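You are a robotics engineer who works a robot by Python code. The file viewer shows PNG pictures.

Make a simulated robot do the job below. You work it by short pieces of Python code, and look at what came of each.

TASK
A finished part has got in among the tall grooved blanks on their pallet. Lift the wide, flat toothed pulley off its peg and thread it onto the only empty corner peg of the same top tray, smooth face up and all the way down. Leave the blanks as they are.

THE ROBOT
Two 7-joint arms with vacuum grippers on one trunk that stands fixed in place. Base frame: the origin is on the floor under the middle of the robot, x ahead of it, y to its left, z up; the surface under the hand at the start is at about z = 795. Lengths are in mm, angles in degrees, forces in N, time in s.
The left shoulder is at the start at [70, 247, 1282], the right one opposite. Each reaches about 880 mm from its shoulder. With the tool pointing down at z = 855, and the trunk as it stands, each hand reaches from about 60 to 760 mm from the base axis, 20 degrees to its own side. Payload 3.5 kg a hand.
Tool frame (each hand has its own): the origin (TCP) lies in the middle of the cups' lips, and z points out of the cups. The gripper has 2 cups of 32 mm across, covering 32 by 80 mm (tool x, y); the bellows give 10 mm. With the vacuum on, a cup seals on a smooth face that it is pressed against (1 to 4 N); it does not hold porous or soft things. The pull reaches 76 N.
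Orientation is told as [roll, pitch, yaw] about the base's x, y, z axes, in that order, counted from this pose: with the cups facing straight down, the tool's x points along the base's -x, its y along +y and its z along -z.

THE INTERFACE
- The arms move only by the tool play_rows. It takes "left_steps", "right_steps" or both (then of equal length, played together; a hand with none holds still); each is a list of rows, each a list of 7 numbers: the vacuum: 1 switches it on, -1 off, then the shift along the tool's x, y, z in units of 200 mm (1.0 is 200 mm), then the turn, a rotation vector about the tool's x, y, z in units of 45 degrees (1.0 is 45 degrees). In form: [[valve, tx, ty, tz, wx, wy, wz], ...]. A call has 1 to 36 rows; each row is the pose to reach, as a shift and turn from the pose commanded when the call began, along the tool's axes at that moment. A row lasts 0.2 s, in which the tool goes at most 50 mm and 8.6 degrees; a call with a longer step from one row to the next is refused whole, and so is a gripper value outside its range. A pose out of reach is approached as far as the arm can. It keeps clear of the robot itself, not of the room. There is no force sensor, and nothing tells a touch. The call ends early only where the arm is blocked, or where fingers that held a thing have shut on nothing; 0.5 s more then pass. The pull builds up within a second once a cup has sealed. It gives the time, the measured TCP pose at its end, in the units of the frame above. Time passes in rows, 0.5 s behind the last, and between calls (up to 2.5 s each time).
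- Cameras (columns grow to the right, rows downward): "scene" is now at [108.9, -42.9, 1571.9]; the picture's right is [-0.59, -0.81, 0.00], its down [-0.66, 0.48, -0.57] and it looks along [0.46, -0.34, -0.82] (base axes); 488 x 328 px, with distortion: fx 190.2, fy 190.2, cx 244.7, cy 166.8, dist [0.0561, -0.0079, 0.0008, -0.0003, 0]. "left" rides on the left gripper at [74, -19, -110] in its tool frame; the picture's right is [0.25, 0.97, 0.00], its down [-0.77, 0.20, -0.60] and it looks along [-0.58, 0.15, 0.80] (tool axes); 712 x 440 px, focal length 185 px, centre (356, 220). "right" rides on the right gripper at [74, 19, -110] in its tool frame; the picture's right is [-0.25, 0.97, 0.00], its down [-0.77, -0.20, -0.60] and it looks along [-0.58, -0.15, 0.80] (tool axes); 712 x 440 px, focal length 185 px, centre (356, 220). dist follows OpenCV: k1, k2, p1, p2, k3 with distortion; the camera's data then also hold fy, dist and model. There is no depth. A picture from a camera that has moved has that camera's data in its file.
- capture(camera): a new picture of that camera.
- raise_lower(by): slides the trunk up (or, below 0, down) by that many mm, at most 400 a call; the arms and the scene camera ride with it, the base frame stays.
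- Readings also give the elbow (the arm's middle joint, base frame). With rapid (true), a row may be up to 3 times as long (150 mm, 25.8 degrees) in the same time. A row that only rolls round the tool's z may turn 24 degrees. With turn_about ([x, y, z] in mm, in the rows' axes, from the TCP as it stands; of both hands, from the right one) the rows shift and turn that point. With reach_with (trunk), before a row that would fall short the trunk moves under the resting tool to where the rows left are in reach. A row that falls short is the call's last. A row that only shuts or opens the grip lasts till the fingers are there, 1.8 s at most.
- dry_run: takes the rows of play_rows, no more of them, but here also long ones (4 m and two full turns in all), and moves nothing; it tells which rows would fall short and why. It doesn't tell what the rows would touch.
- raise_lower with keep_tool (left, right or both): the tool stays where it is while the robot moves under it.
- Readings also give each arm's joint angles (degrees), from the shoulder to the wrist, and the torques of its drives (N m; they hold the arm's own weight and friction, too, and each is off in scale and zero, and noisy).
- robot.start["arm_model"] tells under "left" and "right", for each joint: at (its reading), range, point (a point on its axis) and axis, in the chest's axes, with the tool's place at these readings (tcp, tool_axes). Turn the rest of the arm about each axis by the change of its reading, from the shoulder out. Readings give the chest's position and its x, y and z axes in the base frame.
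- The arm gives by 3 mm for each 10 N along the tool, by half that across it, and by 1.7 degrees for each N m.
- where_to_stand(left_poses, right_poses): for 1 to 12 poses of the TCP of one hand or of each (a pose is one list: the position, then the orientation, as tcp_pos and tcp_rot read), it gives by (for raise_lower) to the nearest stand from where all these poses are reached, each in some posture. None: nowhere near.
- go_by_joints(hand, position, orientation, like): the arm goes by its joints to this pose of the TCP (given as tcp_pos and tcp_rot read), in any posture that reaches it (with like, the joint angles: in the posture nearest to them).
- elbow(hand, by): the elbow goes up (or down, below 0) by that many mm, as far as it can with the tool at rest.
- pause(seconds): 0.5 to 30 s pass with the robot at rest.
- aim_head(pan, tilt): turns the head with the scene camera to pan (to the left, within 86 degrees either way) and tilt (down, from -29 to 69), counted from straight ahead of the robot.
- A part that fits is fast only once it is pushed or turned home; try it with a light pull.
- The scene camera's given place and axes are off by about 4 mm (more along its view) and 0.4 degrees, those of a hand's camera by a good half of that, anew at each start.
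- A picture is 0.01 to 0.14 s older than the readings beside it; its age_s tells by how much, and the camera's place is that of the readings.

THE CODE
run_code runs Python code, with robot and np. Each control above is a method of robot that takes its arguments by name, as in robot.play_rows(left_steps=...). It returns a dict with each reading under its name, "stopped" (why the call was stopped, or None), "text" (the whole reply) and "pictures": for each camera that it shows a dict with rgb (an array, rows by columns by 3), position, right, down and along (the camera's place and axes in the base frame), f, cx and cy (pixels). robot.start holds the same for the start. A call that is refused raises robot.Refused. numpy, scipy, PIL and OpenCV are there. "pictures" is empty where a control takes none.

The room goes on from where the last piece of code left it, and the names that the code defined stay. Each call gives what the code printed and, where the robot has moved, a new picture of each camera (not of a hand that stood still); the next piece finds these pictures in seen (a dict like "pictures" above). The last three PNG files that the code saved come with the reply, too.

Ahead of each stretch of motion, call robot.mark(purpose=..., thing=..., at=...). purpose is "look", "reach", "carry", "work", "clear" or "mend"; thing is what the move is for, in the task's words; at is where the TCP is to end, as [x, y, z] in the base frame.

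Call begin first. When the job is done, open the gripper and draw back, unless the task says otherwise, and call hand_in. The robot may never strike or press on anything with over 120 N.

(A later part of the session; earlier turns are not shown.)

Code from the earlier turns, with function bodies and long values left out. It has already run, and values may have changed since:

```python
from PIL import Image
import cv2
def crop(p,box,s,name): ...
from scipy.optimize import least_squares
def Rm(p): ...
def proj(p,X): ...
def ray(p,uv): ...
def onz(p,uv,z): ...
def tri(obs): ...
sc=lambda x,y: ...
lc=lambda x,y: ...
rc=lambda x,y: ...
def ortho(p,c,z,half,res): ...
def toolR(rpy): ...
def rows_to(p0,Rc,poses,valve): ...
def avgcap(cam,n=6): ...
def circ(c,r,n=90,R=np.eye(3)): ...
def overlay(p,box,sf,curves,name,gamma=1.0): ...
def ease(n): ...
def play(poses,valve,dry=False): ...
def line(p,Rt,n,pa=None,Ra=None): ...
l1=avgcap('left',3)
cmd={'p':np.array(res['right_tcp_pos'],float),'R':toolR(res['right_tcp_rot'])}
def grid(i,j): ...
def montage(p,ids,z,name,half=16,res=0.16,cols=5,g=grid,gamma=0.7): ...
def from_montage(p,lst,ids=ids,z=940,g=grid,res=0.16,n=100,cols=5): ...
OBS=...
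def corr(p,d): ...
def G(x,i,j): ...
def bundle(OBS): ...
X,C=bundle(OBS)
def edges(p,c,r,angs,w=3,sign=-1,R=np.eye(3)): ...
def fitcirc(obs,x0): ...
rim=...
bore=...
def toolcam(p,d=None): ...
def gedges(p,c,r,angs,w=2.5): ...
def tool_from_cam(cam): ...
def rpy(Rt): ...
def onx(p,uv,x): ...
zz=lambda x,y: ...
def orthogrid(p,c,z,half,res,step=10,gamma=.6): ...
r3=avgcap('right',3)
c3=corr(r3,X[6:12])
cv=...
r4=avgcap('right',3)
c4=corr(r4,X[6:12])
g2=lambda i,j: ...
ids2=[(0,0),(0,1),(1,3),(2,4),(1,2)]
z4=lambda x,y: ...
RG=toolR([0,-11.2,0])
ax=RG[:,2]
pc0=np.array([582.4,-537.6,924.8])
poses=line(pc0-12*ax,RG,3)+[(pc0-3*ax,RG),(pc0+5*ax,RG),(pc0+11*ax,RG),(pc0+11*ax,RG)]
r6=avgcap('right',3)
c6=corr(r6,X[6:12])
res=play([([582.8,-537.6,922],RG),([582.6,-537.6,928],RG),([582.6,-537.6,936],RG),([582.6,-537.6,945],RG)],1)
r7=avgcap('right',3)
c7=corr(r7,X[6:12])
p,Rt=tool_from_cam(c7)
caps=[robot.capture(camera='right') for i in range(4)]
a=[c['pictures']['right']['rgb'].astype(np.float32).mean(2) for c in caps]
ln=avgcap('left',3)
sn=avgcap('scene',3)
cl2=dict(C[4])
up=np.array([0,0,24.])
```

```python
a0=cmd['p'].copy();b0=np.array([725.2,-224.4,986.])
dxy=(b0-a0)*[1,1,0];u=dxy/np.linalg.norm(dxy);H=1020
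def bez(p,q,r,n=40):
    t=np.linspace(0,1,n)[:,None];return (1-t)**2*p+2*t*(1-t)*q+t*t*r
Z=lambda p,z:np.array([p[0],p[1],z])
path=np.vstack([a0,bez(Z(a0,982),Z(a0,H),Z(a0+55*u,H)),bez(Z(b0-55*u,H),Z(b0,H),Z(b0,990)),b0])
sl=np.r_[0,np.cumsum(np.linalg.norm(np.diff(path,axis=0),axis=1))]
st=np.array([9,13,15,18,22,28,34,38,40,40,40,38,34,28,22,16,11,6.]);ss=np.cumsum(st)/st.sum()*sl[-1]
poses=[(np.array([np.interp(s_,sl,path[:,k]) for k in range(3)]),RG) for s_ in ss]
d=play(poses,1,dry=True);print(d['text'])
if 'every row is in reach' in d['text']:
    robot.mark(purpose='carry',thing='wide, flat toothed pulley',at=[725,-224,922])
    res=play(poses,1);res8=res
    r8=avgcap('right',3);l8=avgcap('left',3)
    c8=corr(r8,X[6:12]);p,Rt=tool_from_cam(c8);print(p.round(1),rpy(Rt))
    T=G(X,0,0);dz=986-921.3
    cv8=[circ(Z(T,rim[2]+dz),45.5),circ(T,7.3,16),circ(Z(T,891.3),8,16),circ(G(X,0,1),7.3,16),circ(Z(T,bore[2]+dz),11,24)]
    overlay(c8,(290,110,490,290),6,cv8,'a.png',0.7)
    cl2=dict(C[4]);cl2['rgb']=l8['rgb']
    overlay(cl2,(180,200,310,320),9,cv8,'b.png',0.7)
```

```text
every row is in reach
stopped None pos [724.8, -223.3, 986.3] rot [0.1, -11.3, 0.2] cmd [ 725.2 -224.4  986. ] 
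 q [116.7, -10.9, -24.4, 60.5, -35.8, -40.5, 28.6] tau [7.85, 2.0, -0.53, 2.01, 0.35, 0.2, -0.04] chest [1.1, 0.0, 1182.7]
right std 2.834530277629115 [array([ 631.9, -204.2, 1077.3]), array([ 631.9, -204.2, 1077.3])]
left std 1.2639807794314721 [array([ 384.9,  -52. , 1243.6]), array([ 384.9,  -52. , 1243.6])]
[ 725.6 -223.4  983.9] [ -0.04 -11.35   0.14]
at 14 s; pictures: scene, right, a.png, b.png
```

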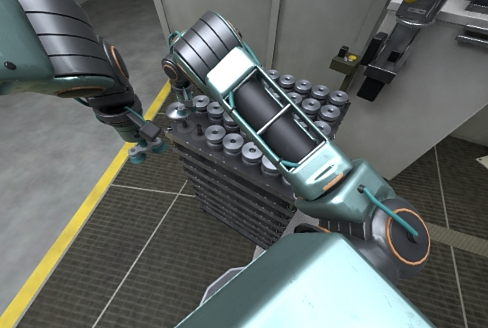

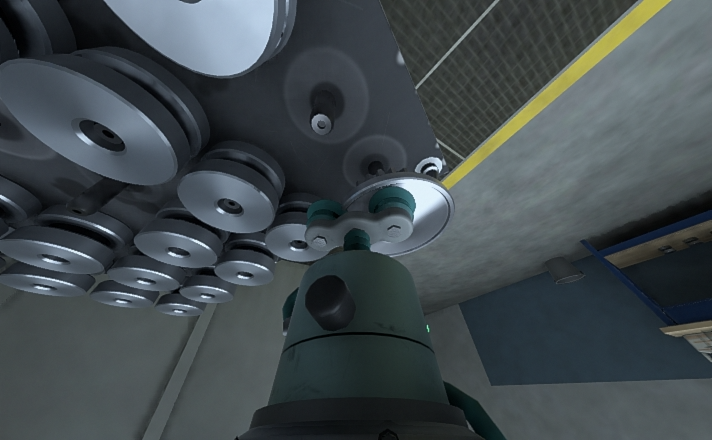

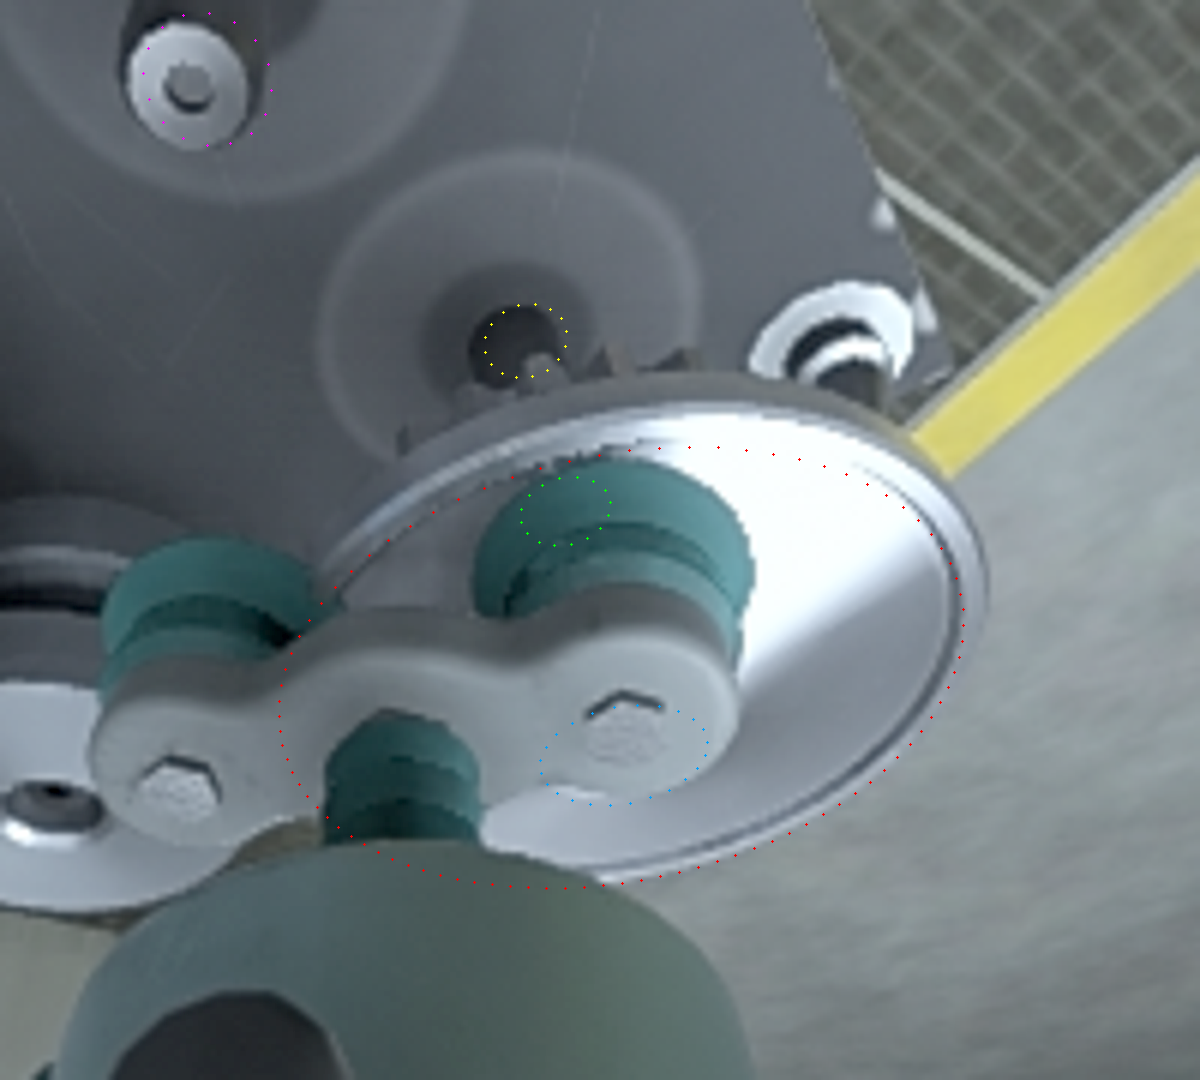

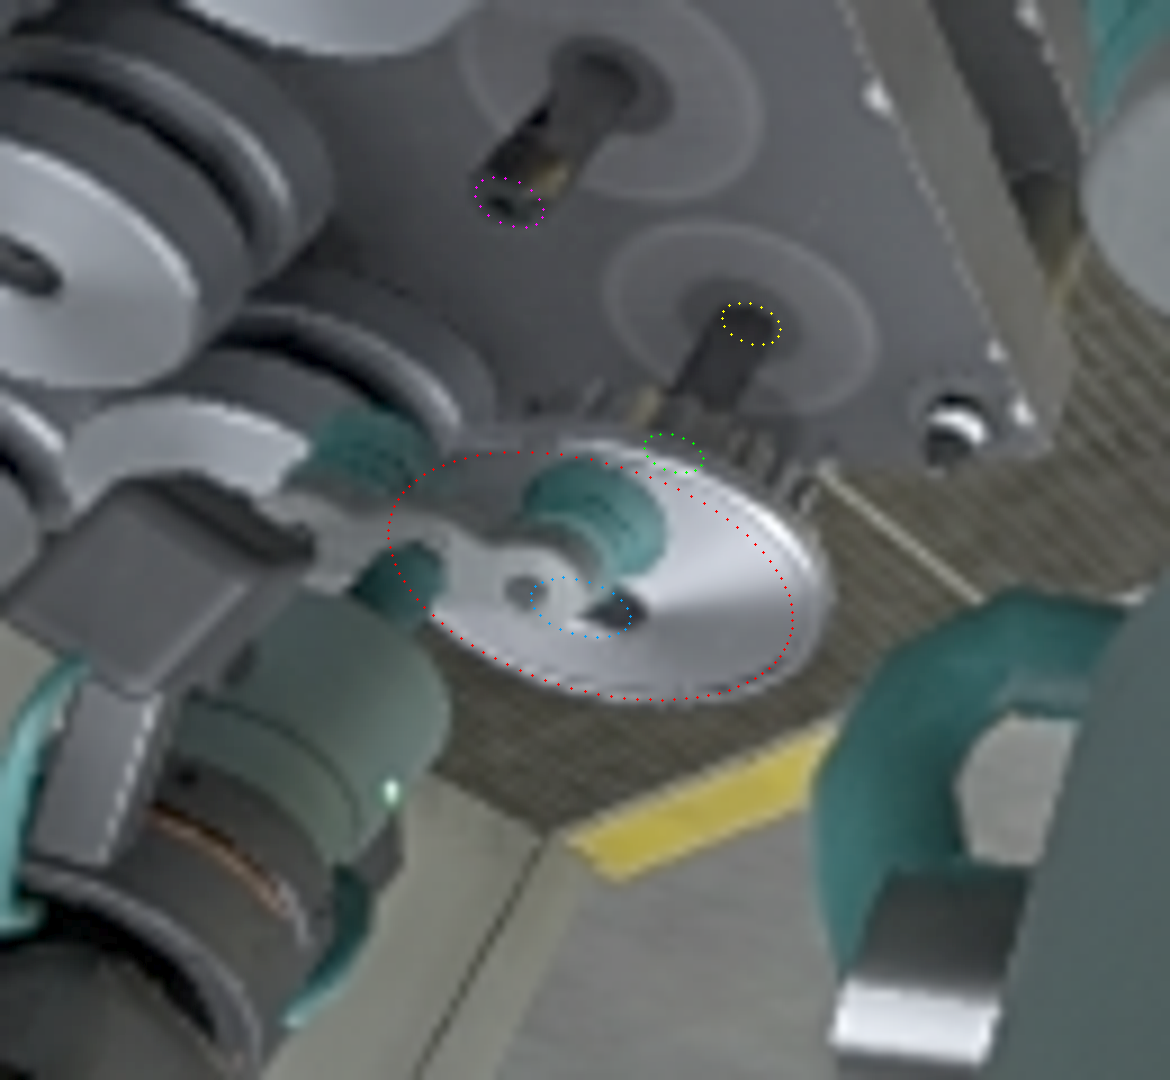

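```python
ids3=[(0,1),(1,1),(1,2),(1,0),(2,2)]
montage(c8,ids3,X[2],'a.png',g=g2);montage(cl2,[(0,1),(0,2),(0,3),(0,4),(1,4)],X[2],'b.png',g=g2)
montage(c8,[(0,0),(0,1)],891.3,'c.png',g=g2,half=40,cols=2,gamma=.5)
a=np.vstack([np.array(Image.open(n)) for n in('a.png','b.png','c.png')]);Image.fromarray(a).save('a.png')
overlay(c8,(335,160,465,265),10,[],'b.png',1)
overlay(c6,(335,160,465,265),10,[],'c.png',1)
```

```text
at 14 s; pictures: a.png, b.png, c.png
```

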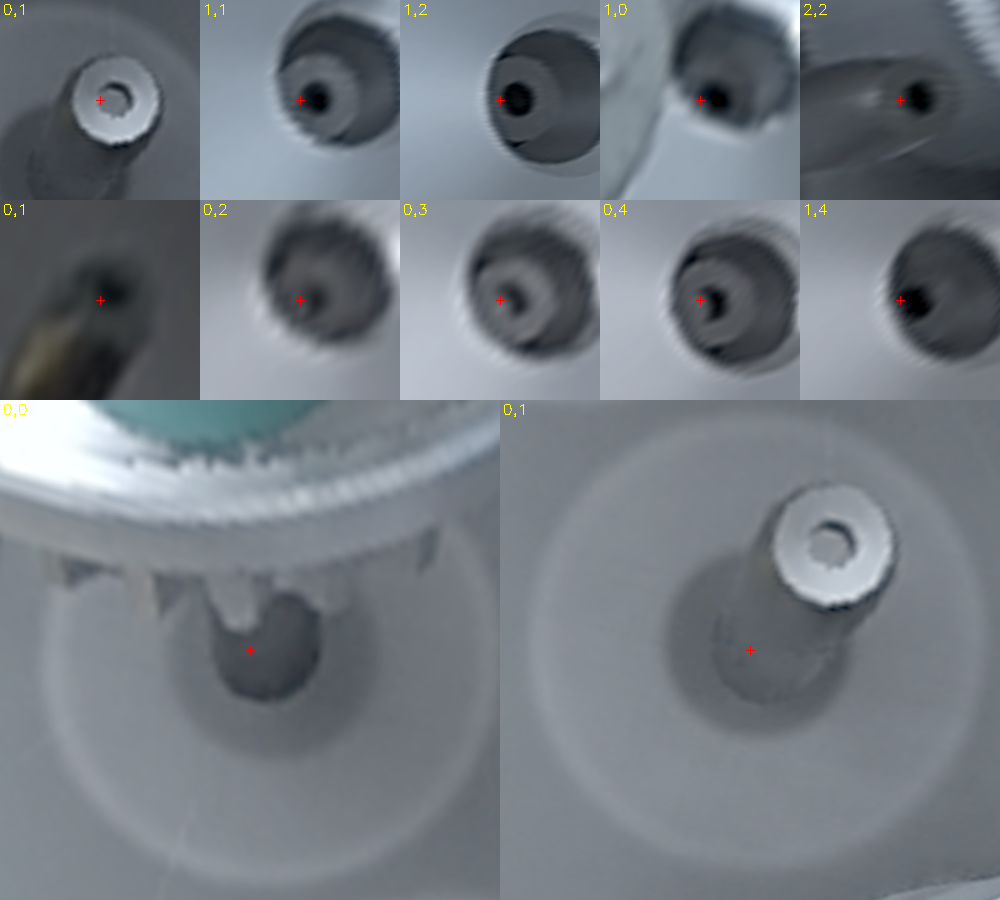

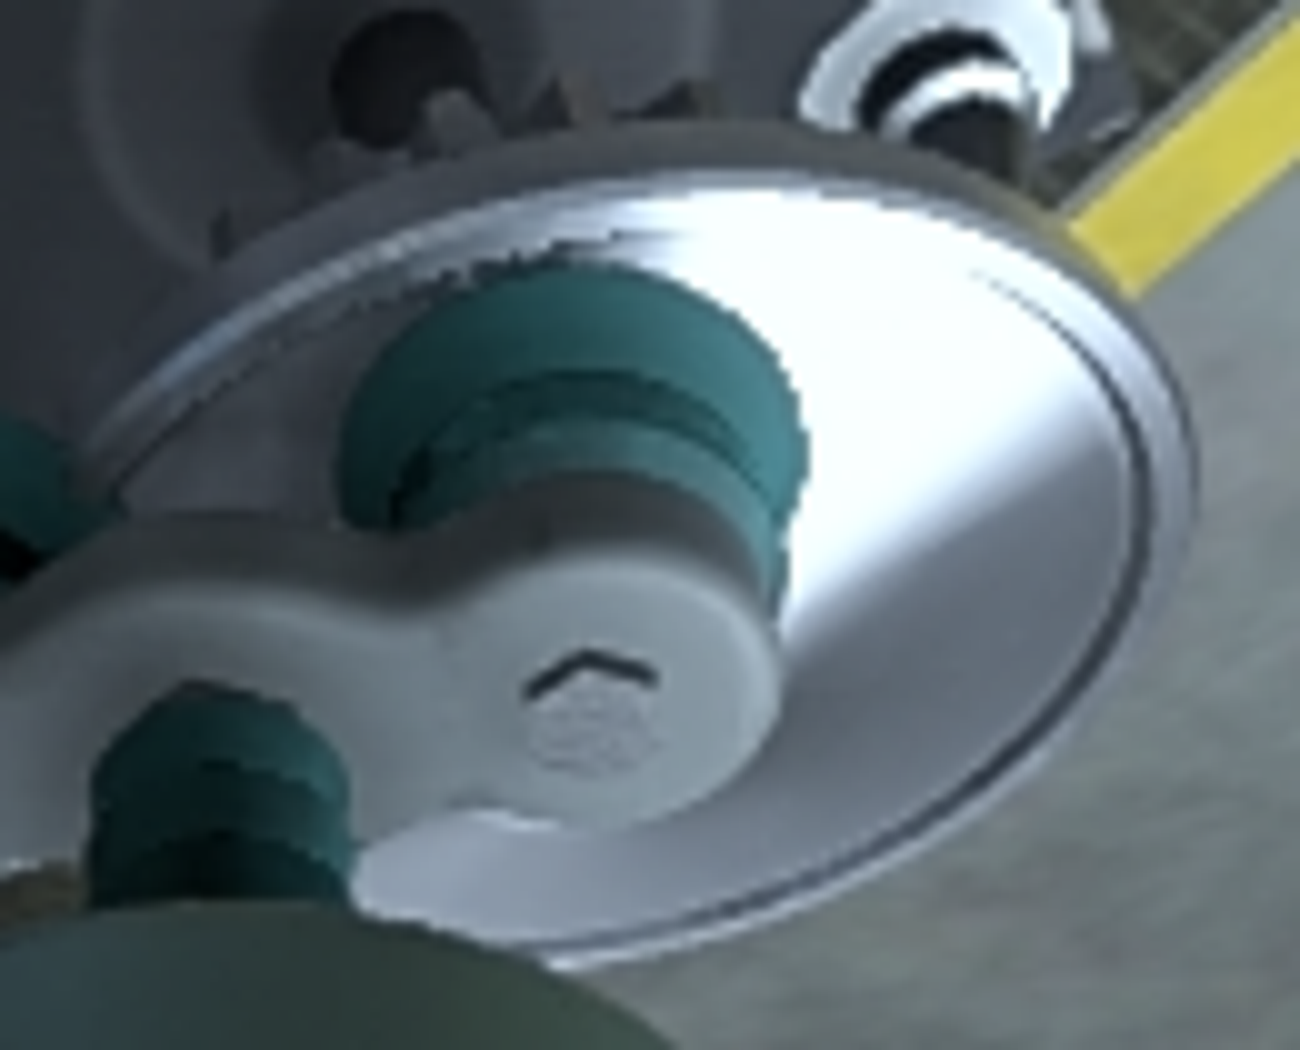

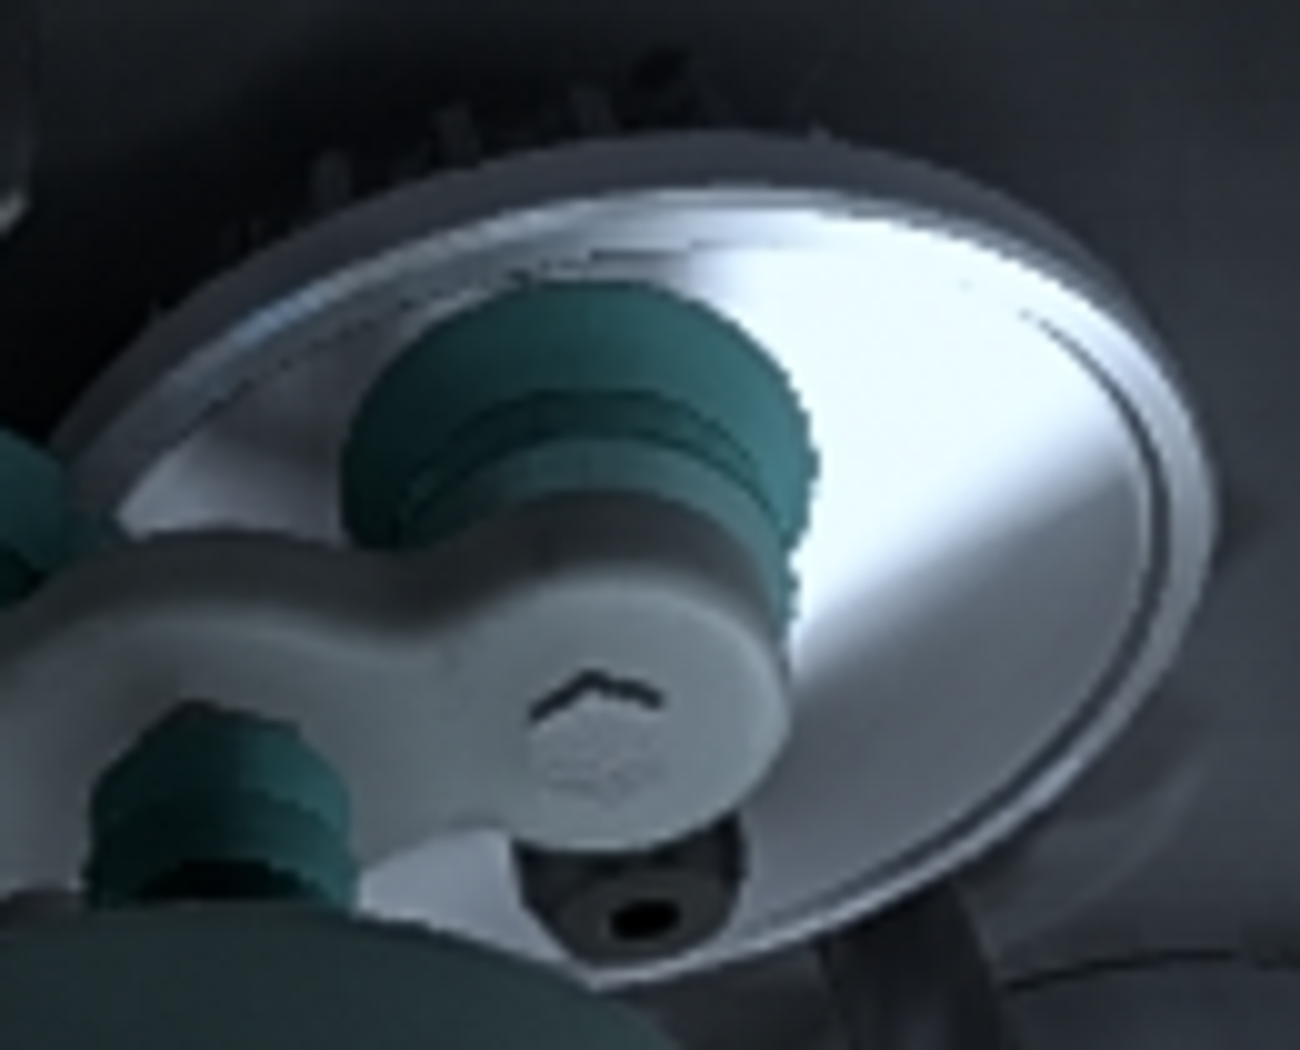

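```python
z8=lambda x,y:(335+x/10,160+y/10)
gp8=[(125,480),(180,420),(272,347),(347,305),(460,265),(640,234),(985,277),(1060,333),(1110,400),(1142,490),(1127,600),(1070,700),(1000,768),(900,835),(800,882),(700,917),(560,948)]
gp6=[(225,400),(295,352),(365,320),(520,274),(640,255),(760,245),(1030,316),(1100,380),(1145,460),(1160,540),(1135,640),(1080,725),(1000,797),(900,862),(800,909)]
for cam,gp,c0 in((c8,gp8,[753,-200,982]),(c6,gp6,[611,-513,919])):
    fitcirc([(cam,[z8(*g) for g in gp])],c0+[45.5])
    def f(x):
        n=np.array([x[3],x[4],1]);n/=np.linalg.norm(n);o=[]
        for g in gp:
            d=ray(cam,z8(*g));P=cam['position']+d*((x[:3]-cam['position'])@n)/(d@n);o.append(np.linalg.norm(P-x[:3])-45.5)
        return o
    so=least_squares(f,c0+[0,0]);print(' 5dof',so.x[:3].round(2),np.degrees(so.x[3:]).round(2),np.std(so.fun).round(2))
print('peg in c6',onz(c6,z8(645,917),X[2]),'corner peg base in c8',G(X,0,0)[:2]+[0.2,-17*.16])
print('left: bore',onz(cl2,(180+615/9,200+612/9),988.5),'peg',G(X,0,0)[:2]+[1.3,-1.3])
```

```text
[ 630.36 -204.27 1077.53    0.  ] rms 0.0 17
 5dof [ 756.11 -198.3   979.06] [0.11 0.8 ] 0.3
[ 486.56 -518.97 1015.03    0.  ] rms 0.0 15
 5dof [ 610.79 -512.36  919.84] [ 0.61 -0.17] 0.2
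peg in c6 [ 611.95439287 -512.06903173  941.32305518] corner peg base in c8 [ 753.54904879 -202.50615186]
left: bore [ 756.25846668 -193.52766687  988.5       ] peg [ 754.64904879 -201.08615186]
at 14 s; pictures: none, as the robot has not moved
```

```python
o8=from_montage(c8,[(116,100),(316,101),(517,100),(716,100),(918,98)],ids=ids3,z=X[2],g=g2)
ol=from_montage(cl2,[(108,93),(308,99),(509,100),(710,102),(913,102)],ids=[(0,1),(0,2),(0,3),(0,4),(1,4)],z=X[2],g=g2)
o3=from_montage(c3,[(493,103),(705,104)],ids=ids2,z=X[2],g=g2)
o4=from_montage(c4,[(493,90),(709,95)],ids=ids2,z=X[2],g=g2)
X2,C2=bundle(OBS+[('right',r3,o3),('right',r4,o4),('right',r8,o8),('left',l8,ol)])
cr,cl=C2[-2],C2[-1];T=G(X2,0,0)
def f(x,both):
    o=[np.linalg.norm(onz(cr,z8(*g),x[2])[:2]-x[:2])-45.5 for g in gp8]
    return o
so=least_squares(f,[755,-198,980],args=(0,));pp=so.x
print('peg',T.round(1),'peg base seen',onz(cr,proj(c8,[753.55,-202.5,891.3])[0],X2[2]-50).round(1),'pulley',pp.round(1))
El=edges(cl,pp,48.8,np.arange(-40,50,5),w=4)
print('left rim residuals',np.round([np.linalg.norm(onz(cl,uv,pp[2])[:2]-pp[:2])-48.8 for uv in El],1))
overlay(cl,(215,220,295,290),14,[circ(pp,45.5),circ(pp,48.8),circ(pp+[0,0,7],11,24),circ(Z(T,X2[2]-50),8,16)],'a.png',0.8)
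```

```text
grid [ 752.31 -201.1   943.36   21.94   82.96  118.1 ] [1.96 1.65 2.2  0.1  0.17 0.25] rms 0.6844471868500671
[[ 0.37 -0.57 -2.14  0.1  -0.05 -0.12]
 [-1.4   0.93  2.61 -0.04  0.08  0.27]
 [ 0.02 -0.43  0.81 -0.01 -0.04 -0.01]
 [ 0.13 -0.07 -0.29  0.05 -0.01  0.06]
 [-0.67  0.92 -0.42 -0.03 -0.03 -0.06]
 [ 0.18  0.01  0.32 -0.05 -0.06  0.01]
 [-0.4   0.76 -0.4   0.1   0.16  0.05]
 [-0.09  0.27  0.82  0.02  0.04 -0.07]
 [-0.02 -0.79 -0.12 -0.02 -0.01  0.07]
 [ 0.67  0.08 -0.53  0.02  0.04 -0.01]
 [ 0.04 -0.51  0.23 -0.04 -0.01 -0.02]]
peg [ 752.3 -201.1  943.4] peg base seen [ 752.7 -201.4  893.4] pulley [ 756.3 -197.1  979.8]
left rim residuals [ 2.9  2.9  2.9  1.5  0.1 -0.6  1.5 -0.   0.5  0.6 -0.  -0.6 -1.3]
at 14 s; pictures: a.png
```

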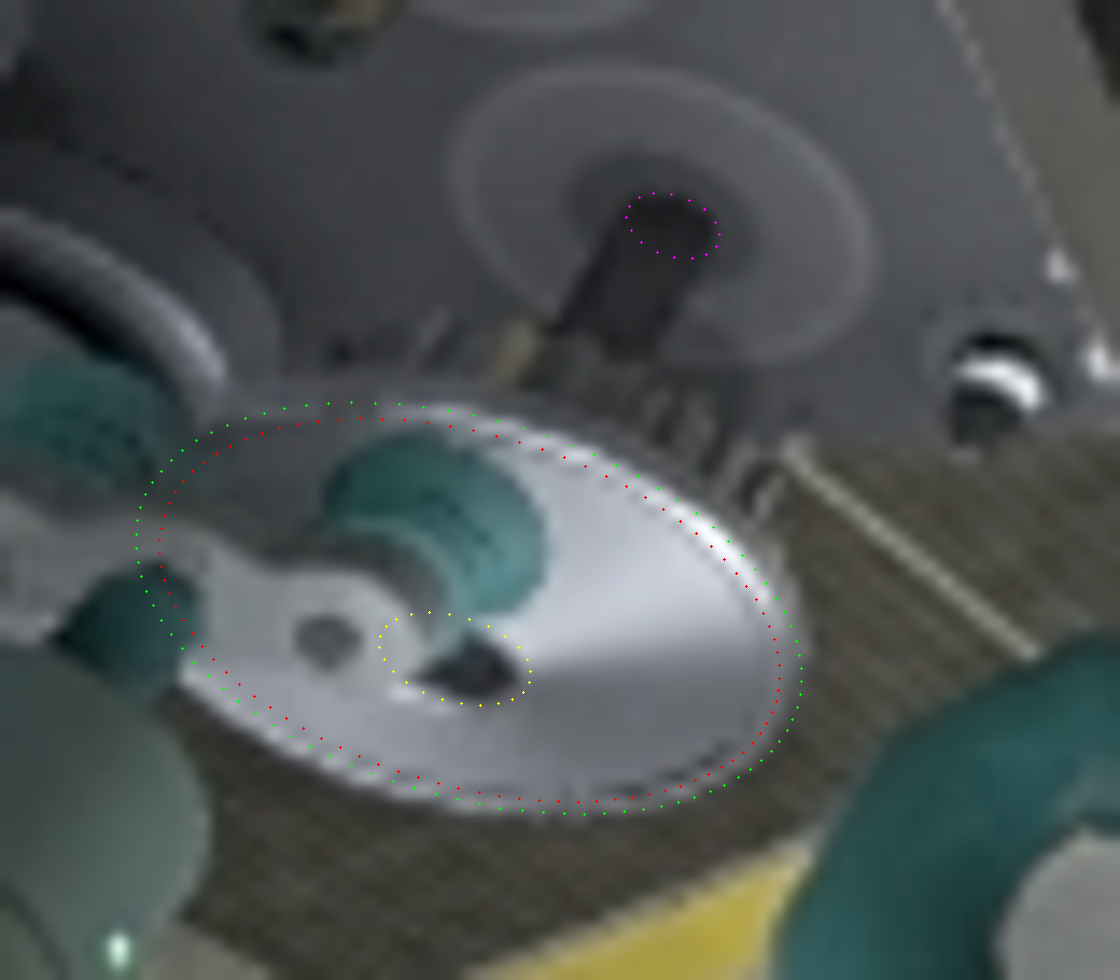

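```python
xy=[722.5,-228.5]
robot.mark(purpose='carry',thing='wide, flat toothed pulley',at=xy+[925])
res=play([(xy+[983],RG),(xy+[978],RG),(xy+[972],RG),(xy+[965],RG)],1);res9=res
r9=avgcap('right',3)
c9=corr(r9,X2[6:12]);print(c9['position'])
dz=965-986
overlay(c9,(290,110,490,290),6,[circ(Z(T,980.2+dz),45.3),circ(G(X2,0,1),7.3,16)],'a.png',0.7)
```

```text
stopped None pos [722.7, -226.9, 965.8] rot [0.2, -11.3, 0.2] cmd [ 722.5 -228.5  965. ] 
 q [115.2, -11.0, -24.9, 61.6, -35.1, -37.9, 27.5] tau [8.4, 2.29, -1.35, 2.52, 0.49, -0.06, -0.03] chest [0.8, 1.4, 1182.2]
right std 4.492293637936266 [array([ 629.6, -208.2, 1056.8]), array([ 629.6, -208.2, 1056.8])]
[ 627.76673319 -207.4064985  1057.82401711]
at 15 s; pictures: scene, right, a.png
```

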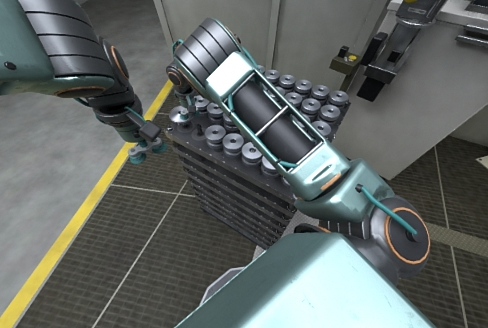

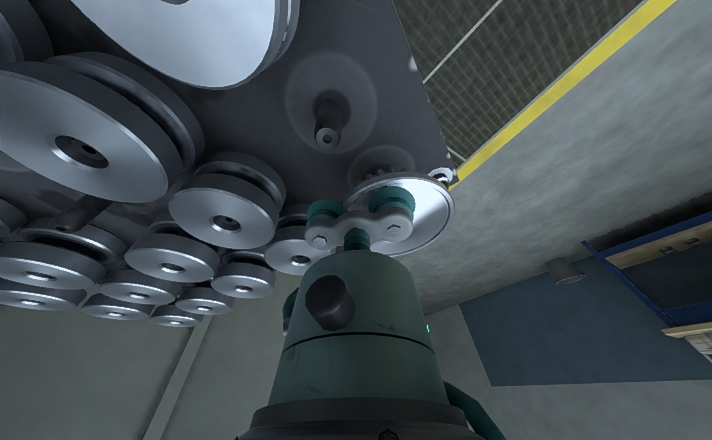

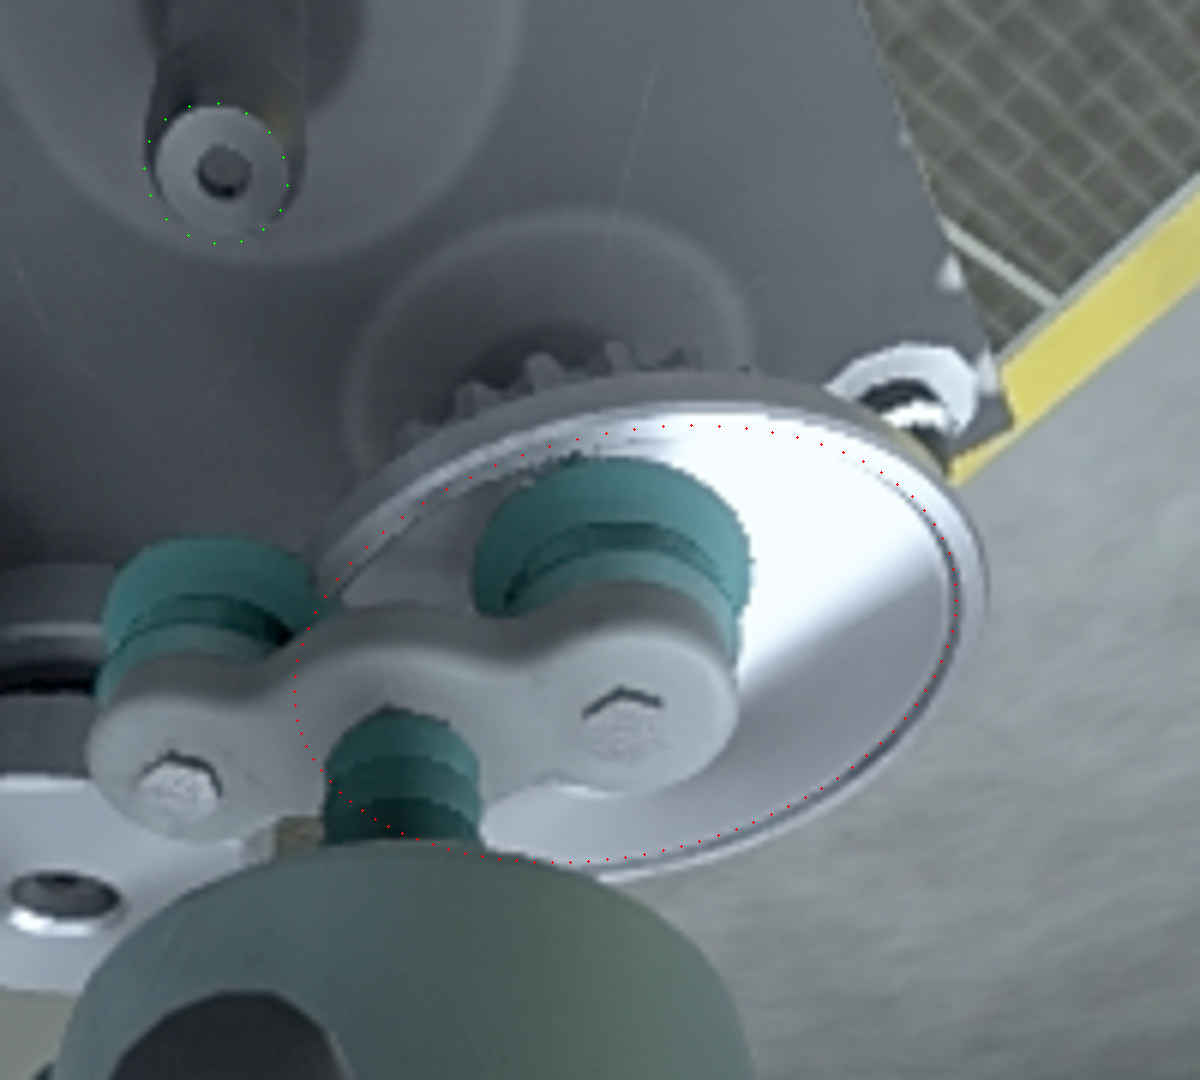

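```python
xy=[722.2,-228.4]
res=play([(xy+[z],RG) for z in (956,946,937,930,926,923.5)],1);res10=res
r10=avgcap('right',3);l10=avgcap('left',3)
c10=corr(r10,X2[6:12]);print(c10['position'])
cvf=[circ(Z(T,X2[2]-22),45.3),circ(G(X2,0,1),7.3,16),circ(T,7.3,16),circ(Z(T,X2[2]-15),11,24)]
overlay(c10,(290,130,490,290),6,cvf,'a.png',0.7)
cl3=dict(cl);cl3['rgb']=l10['rgb']
overlay(cl3,(215,205,305,285),12,cvf,'b.png',0.8)
```

```text
stopped None pos [722.4, -226.7, 925.7] rot [0.3, -11.4, 0.2] cmd [ 722.2 -228.4  923.5] 
 q [111.1, -11.0, -24.9, 60.9, -33.1, -34.7, 26.7] tau [6.82, 1.73, -0.73, 3.53, 0.51, -0.11, -0.02] chest [0.5, 1.6, 1182.3]
right std 2.5112255003986075 [array([ 628.5, -209.6, 1018.3]), array([ 628.5, -209.6, 1018.3])]
left std 1.9554919726718307 [array([ 384.2,  -52. , 1243.1]), array([ 384.2,  -52. , 1243.1])]
[ 626.66676883 -208.80368509 1019.32189477]
at 17 s; pictures: scene, right, a.png, b.png
```

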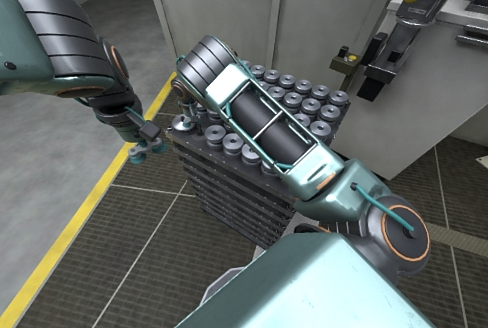

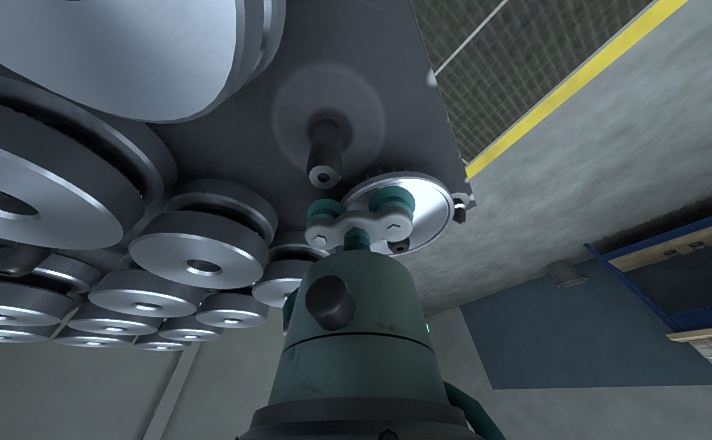

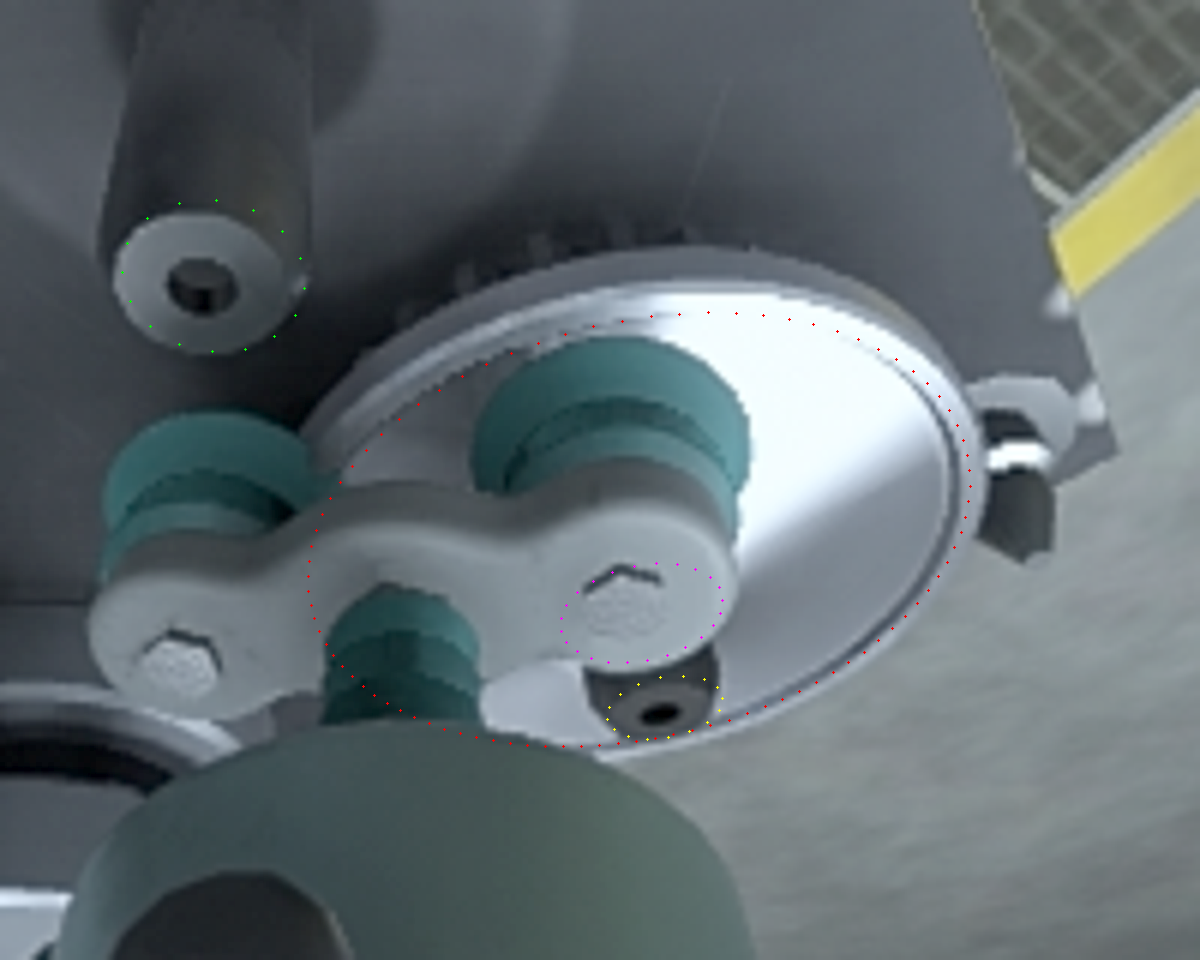

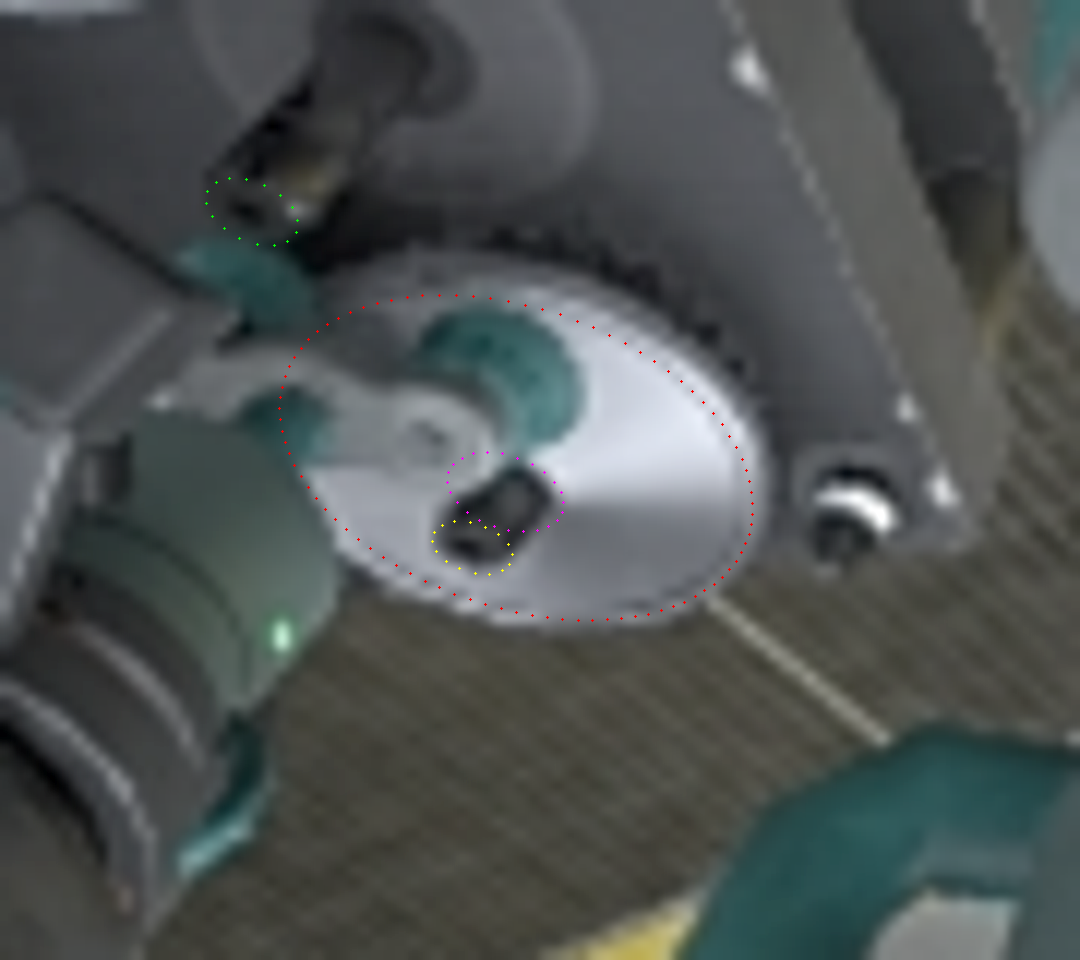

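```python
robot.mark(purpose='clear',thing='wide, flat toothed pulley',at=[690,-228,1085])
a0=cmd['p'].copy()
res=play([(a0-ax*d,RG) for d in (0,0,0,4,14,36,70,110,145,165)],-1)
r11=avgcap('right',3);l11=avgcap('left',3);s11=avgcap('scene',3)
c11=corr(r11,X2[6:12])
overlay(c11,(300,110,450,240),7,cvf,'a.png',0.8)
cl3=dict(cl);cl3['rgb']=l11['rgb']
overlay(cl3,(215,205,305,285),12,cvf,'b.png',0.8)
im=np.hstack([l1['rgb'][:300,:320],l11['rgb'][:300,:320]]);Image.fromarray(im).resize((1600,750),Image.BICUBIC).save('c.png')
```

```text
stopped None pos [689.9, -228.6, 1086.9] rot [-0.2, -11.2, 0.1] cmd [ 690.2 -228.4 1085.4] 
 q [130.0, -12.4, -25.8, 69.4, -41.7, -44.6, 29.2] tau [22.36, 3.38, -3.53, -4.27, 0.23, 0.09, -0.08] chest [-0.2, 0.3, 1182.8]
right std 2.788325163573346 [array([ 597.2, -209.7, 1177.4]), array([ 597.2, -209.7, 1177.4])]
left std 2.3587752243884075 [array([ 382.9,  -52.2, 1242.4]), array([ 382.9,  -52.2, 1242.4])]
scene std 0.57720475069657 [array([ 108.7,  -42.8, 1472.2]), array([ 108.7,  -42.8, 1472.2])]
at 19 s; pictures: scene, right, a.png, b.png, c.png
```

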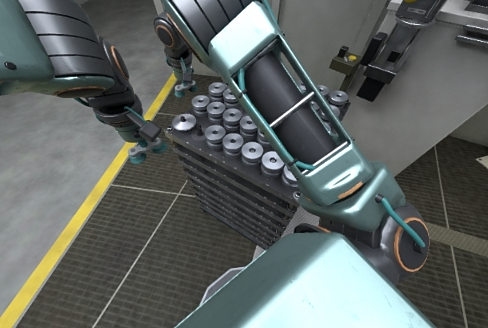

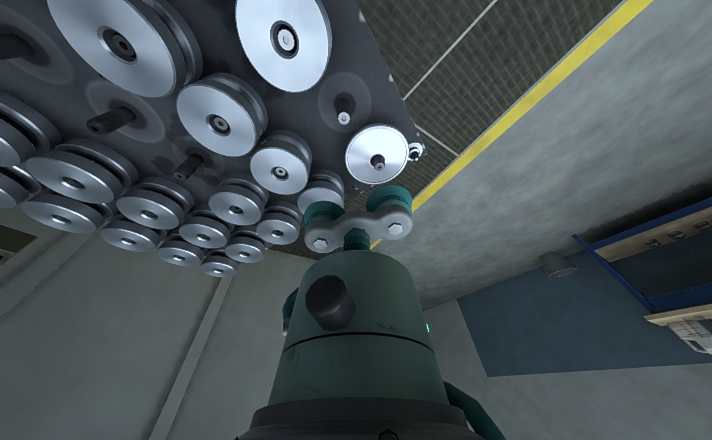

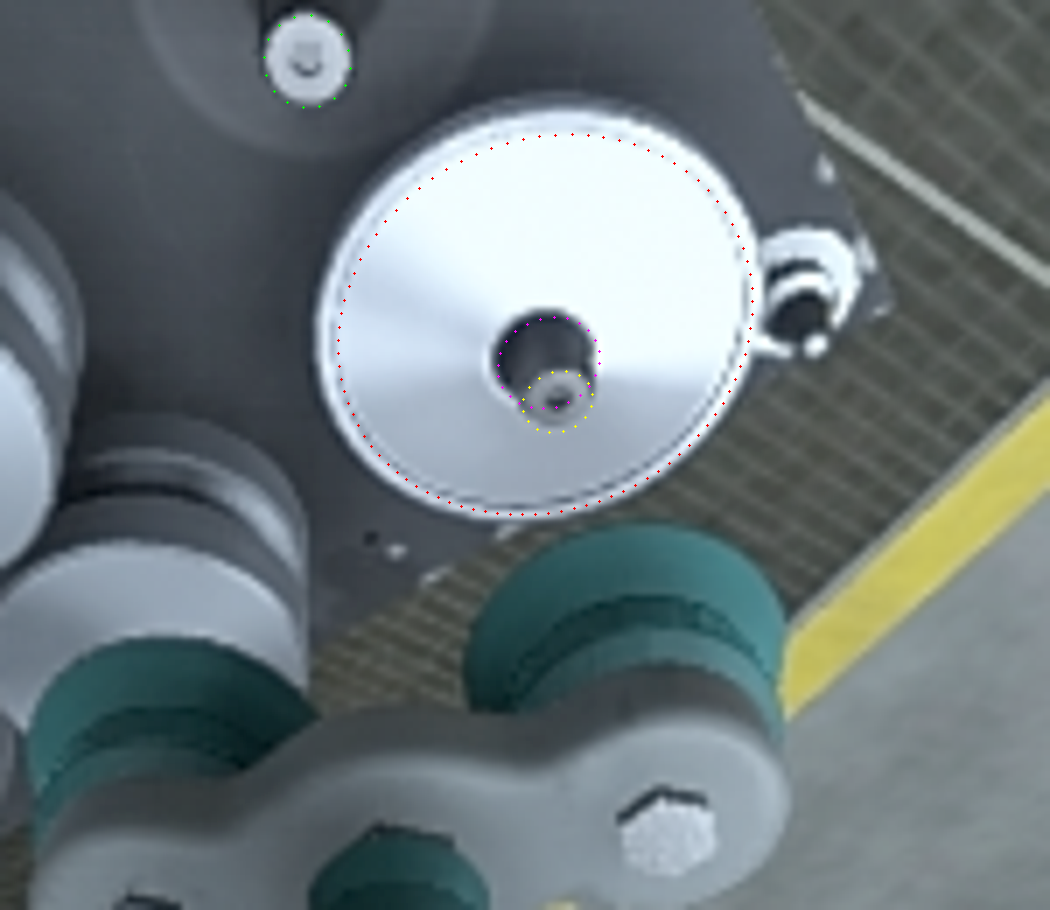

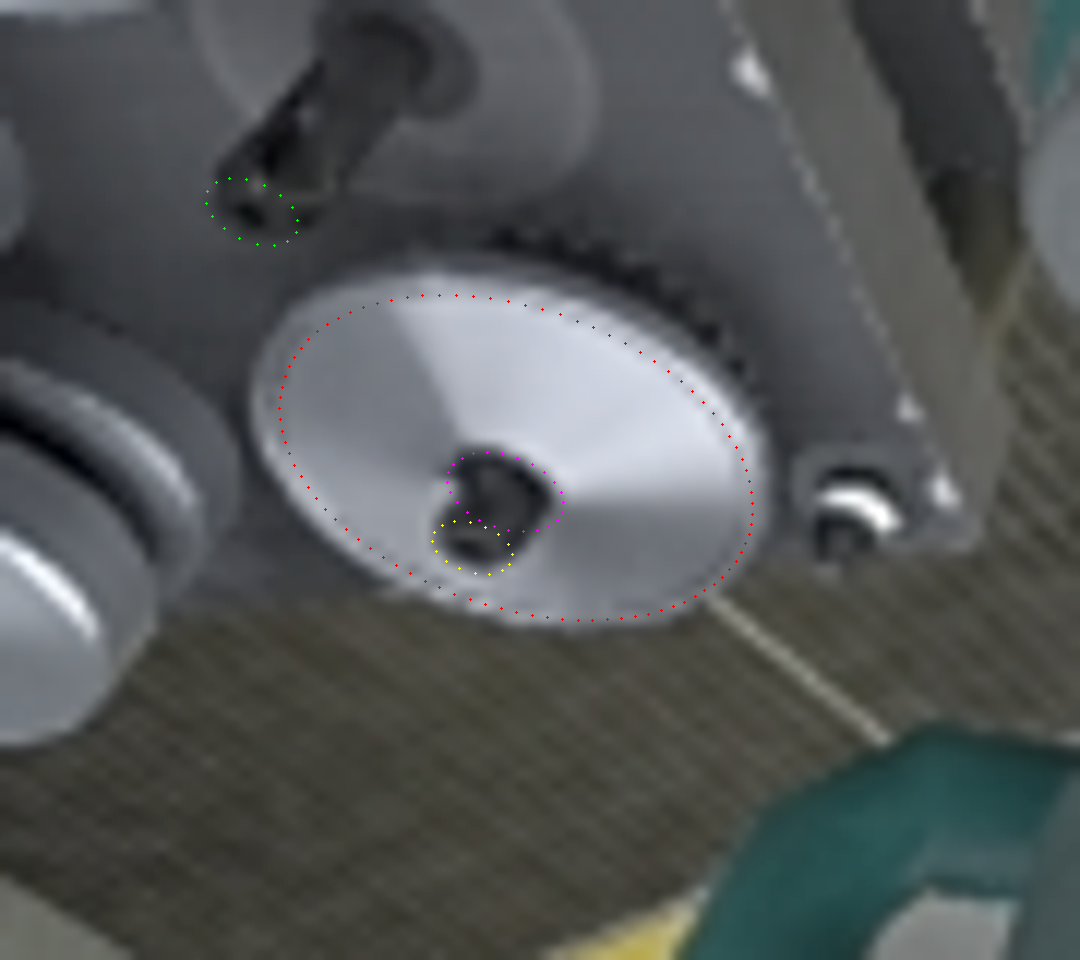

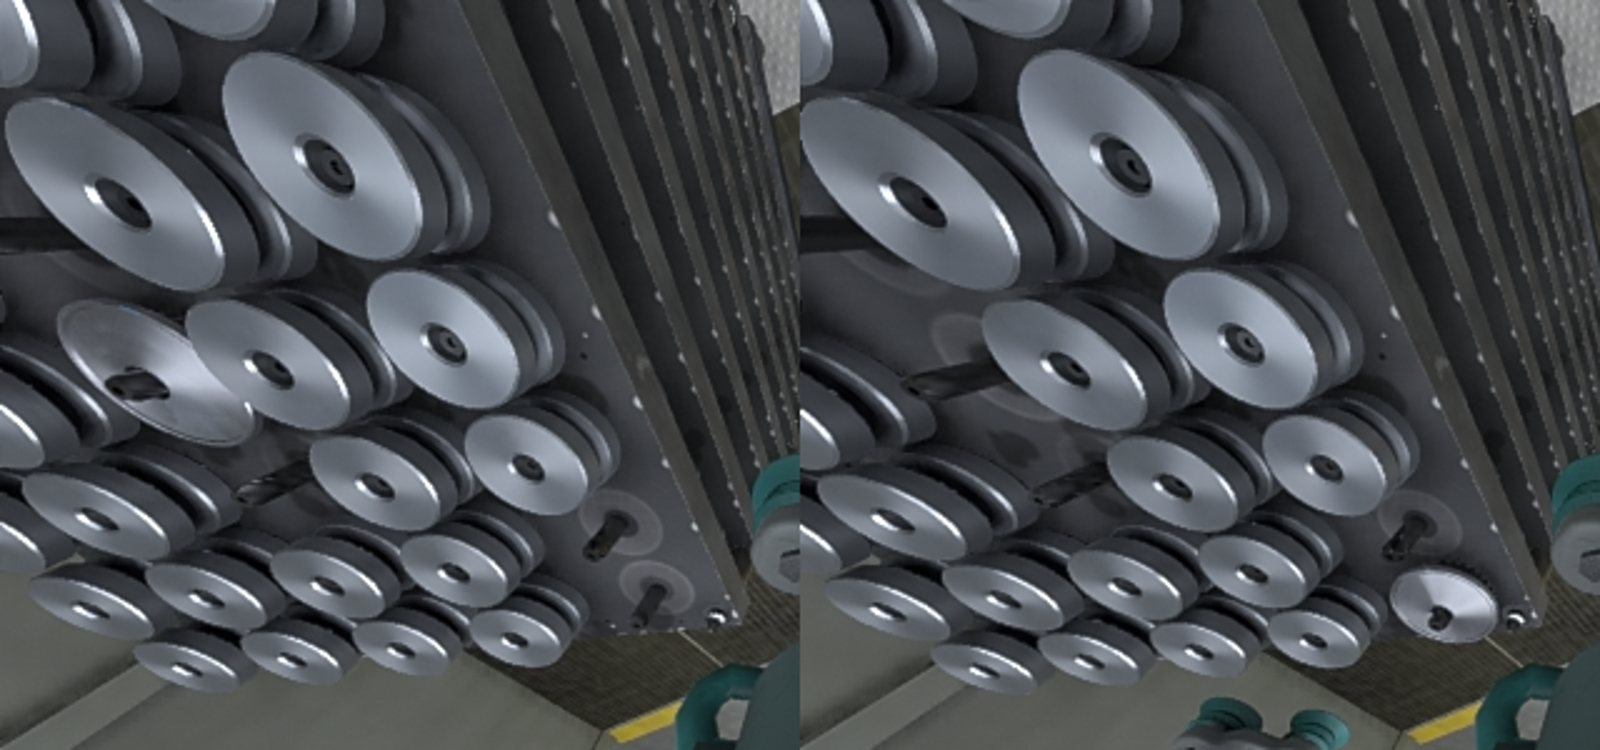

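Request:
hand_in()

```text
Handed in.
```

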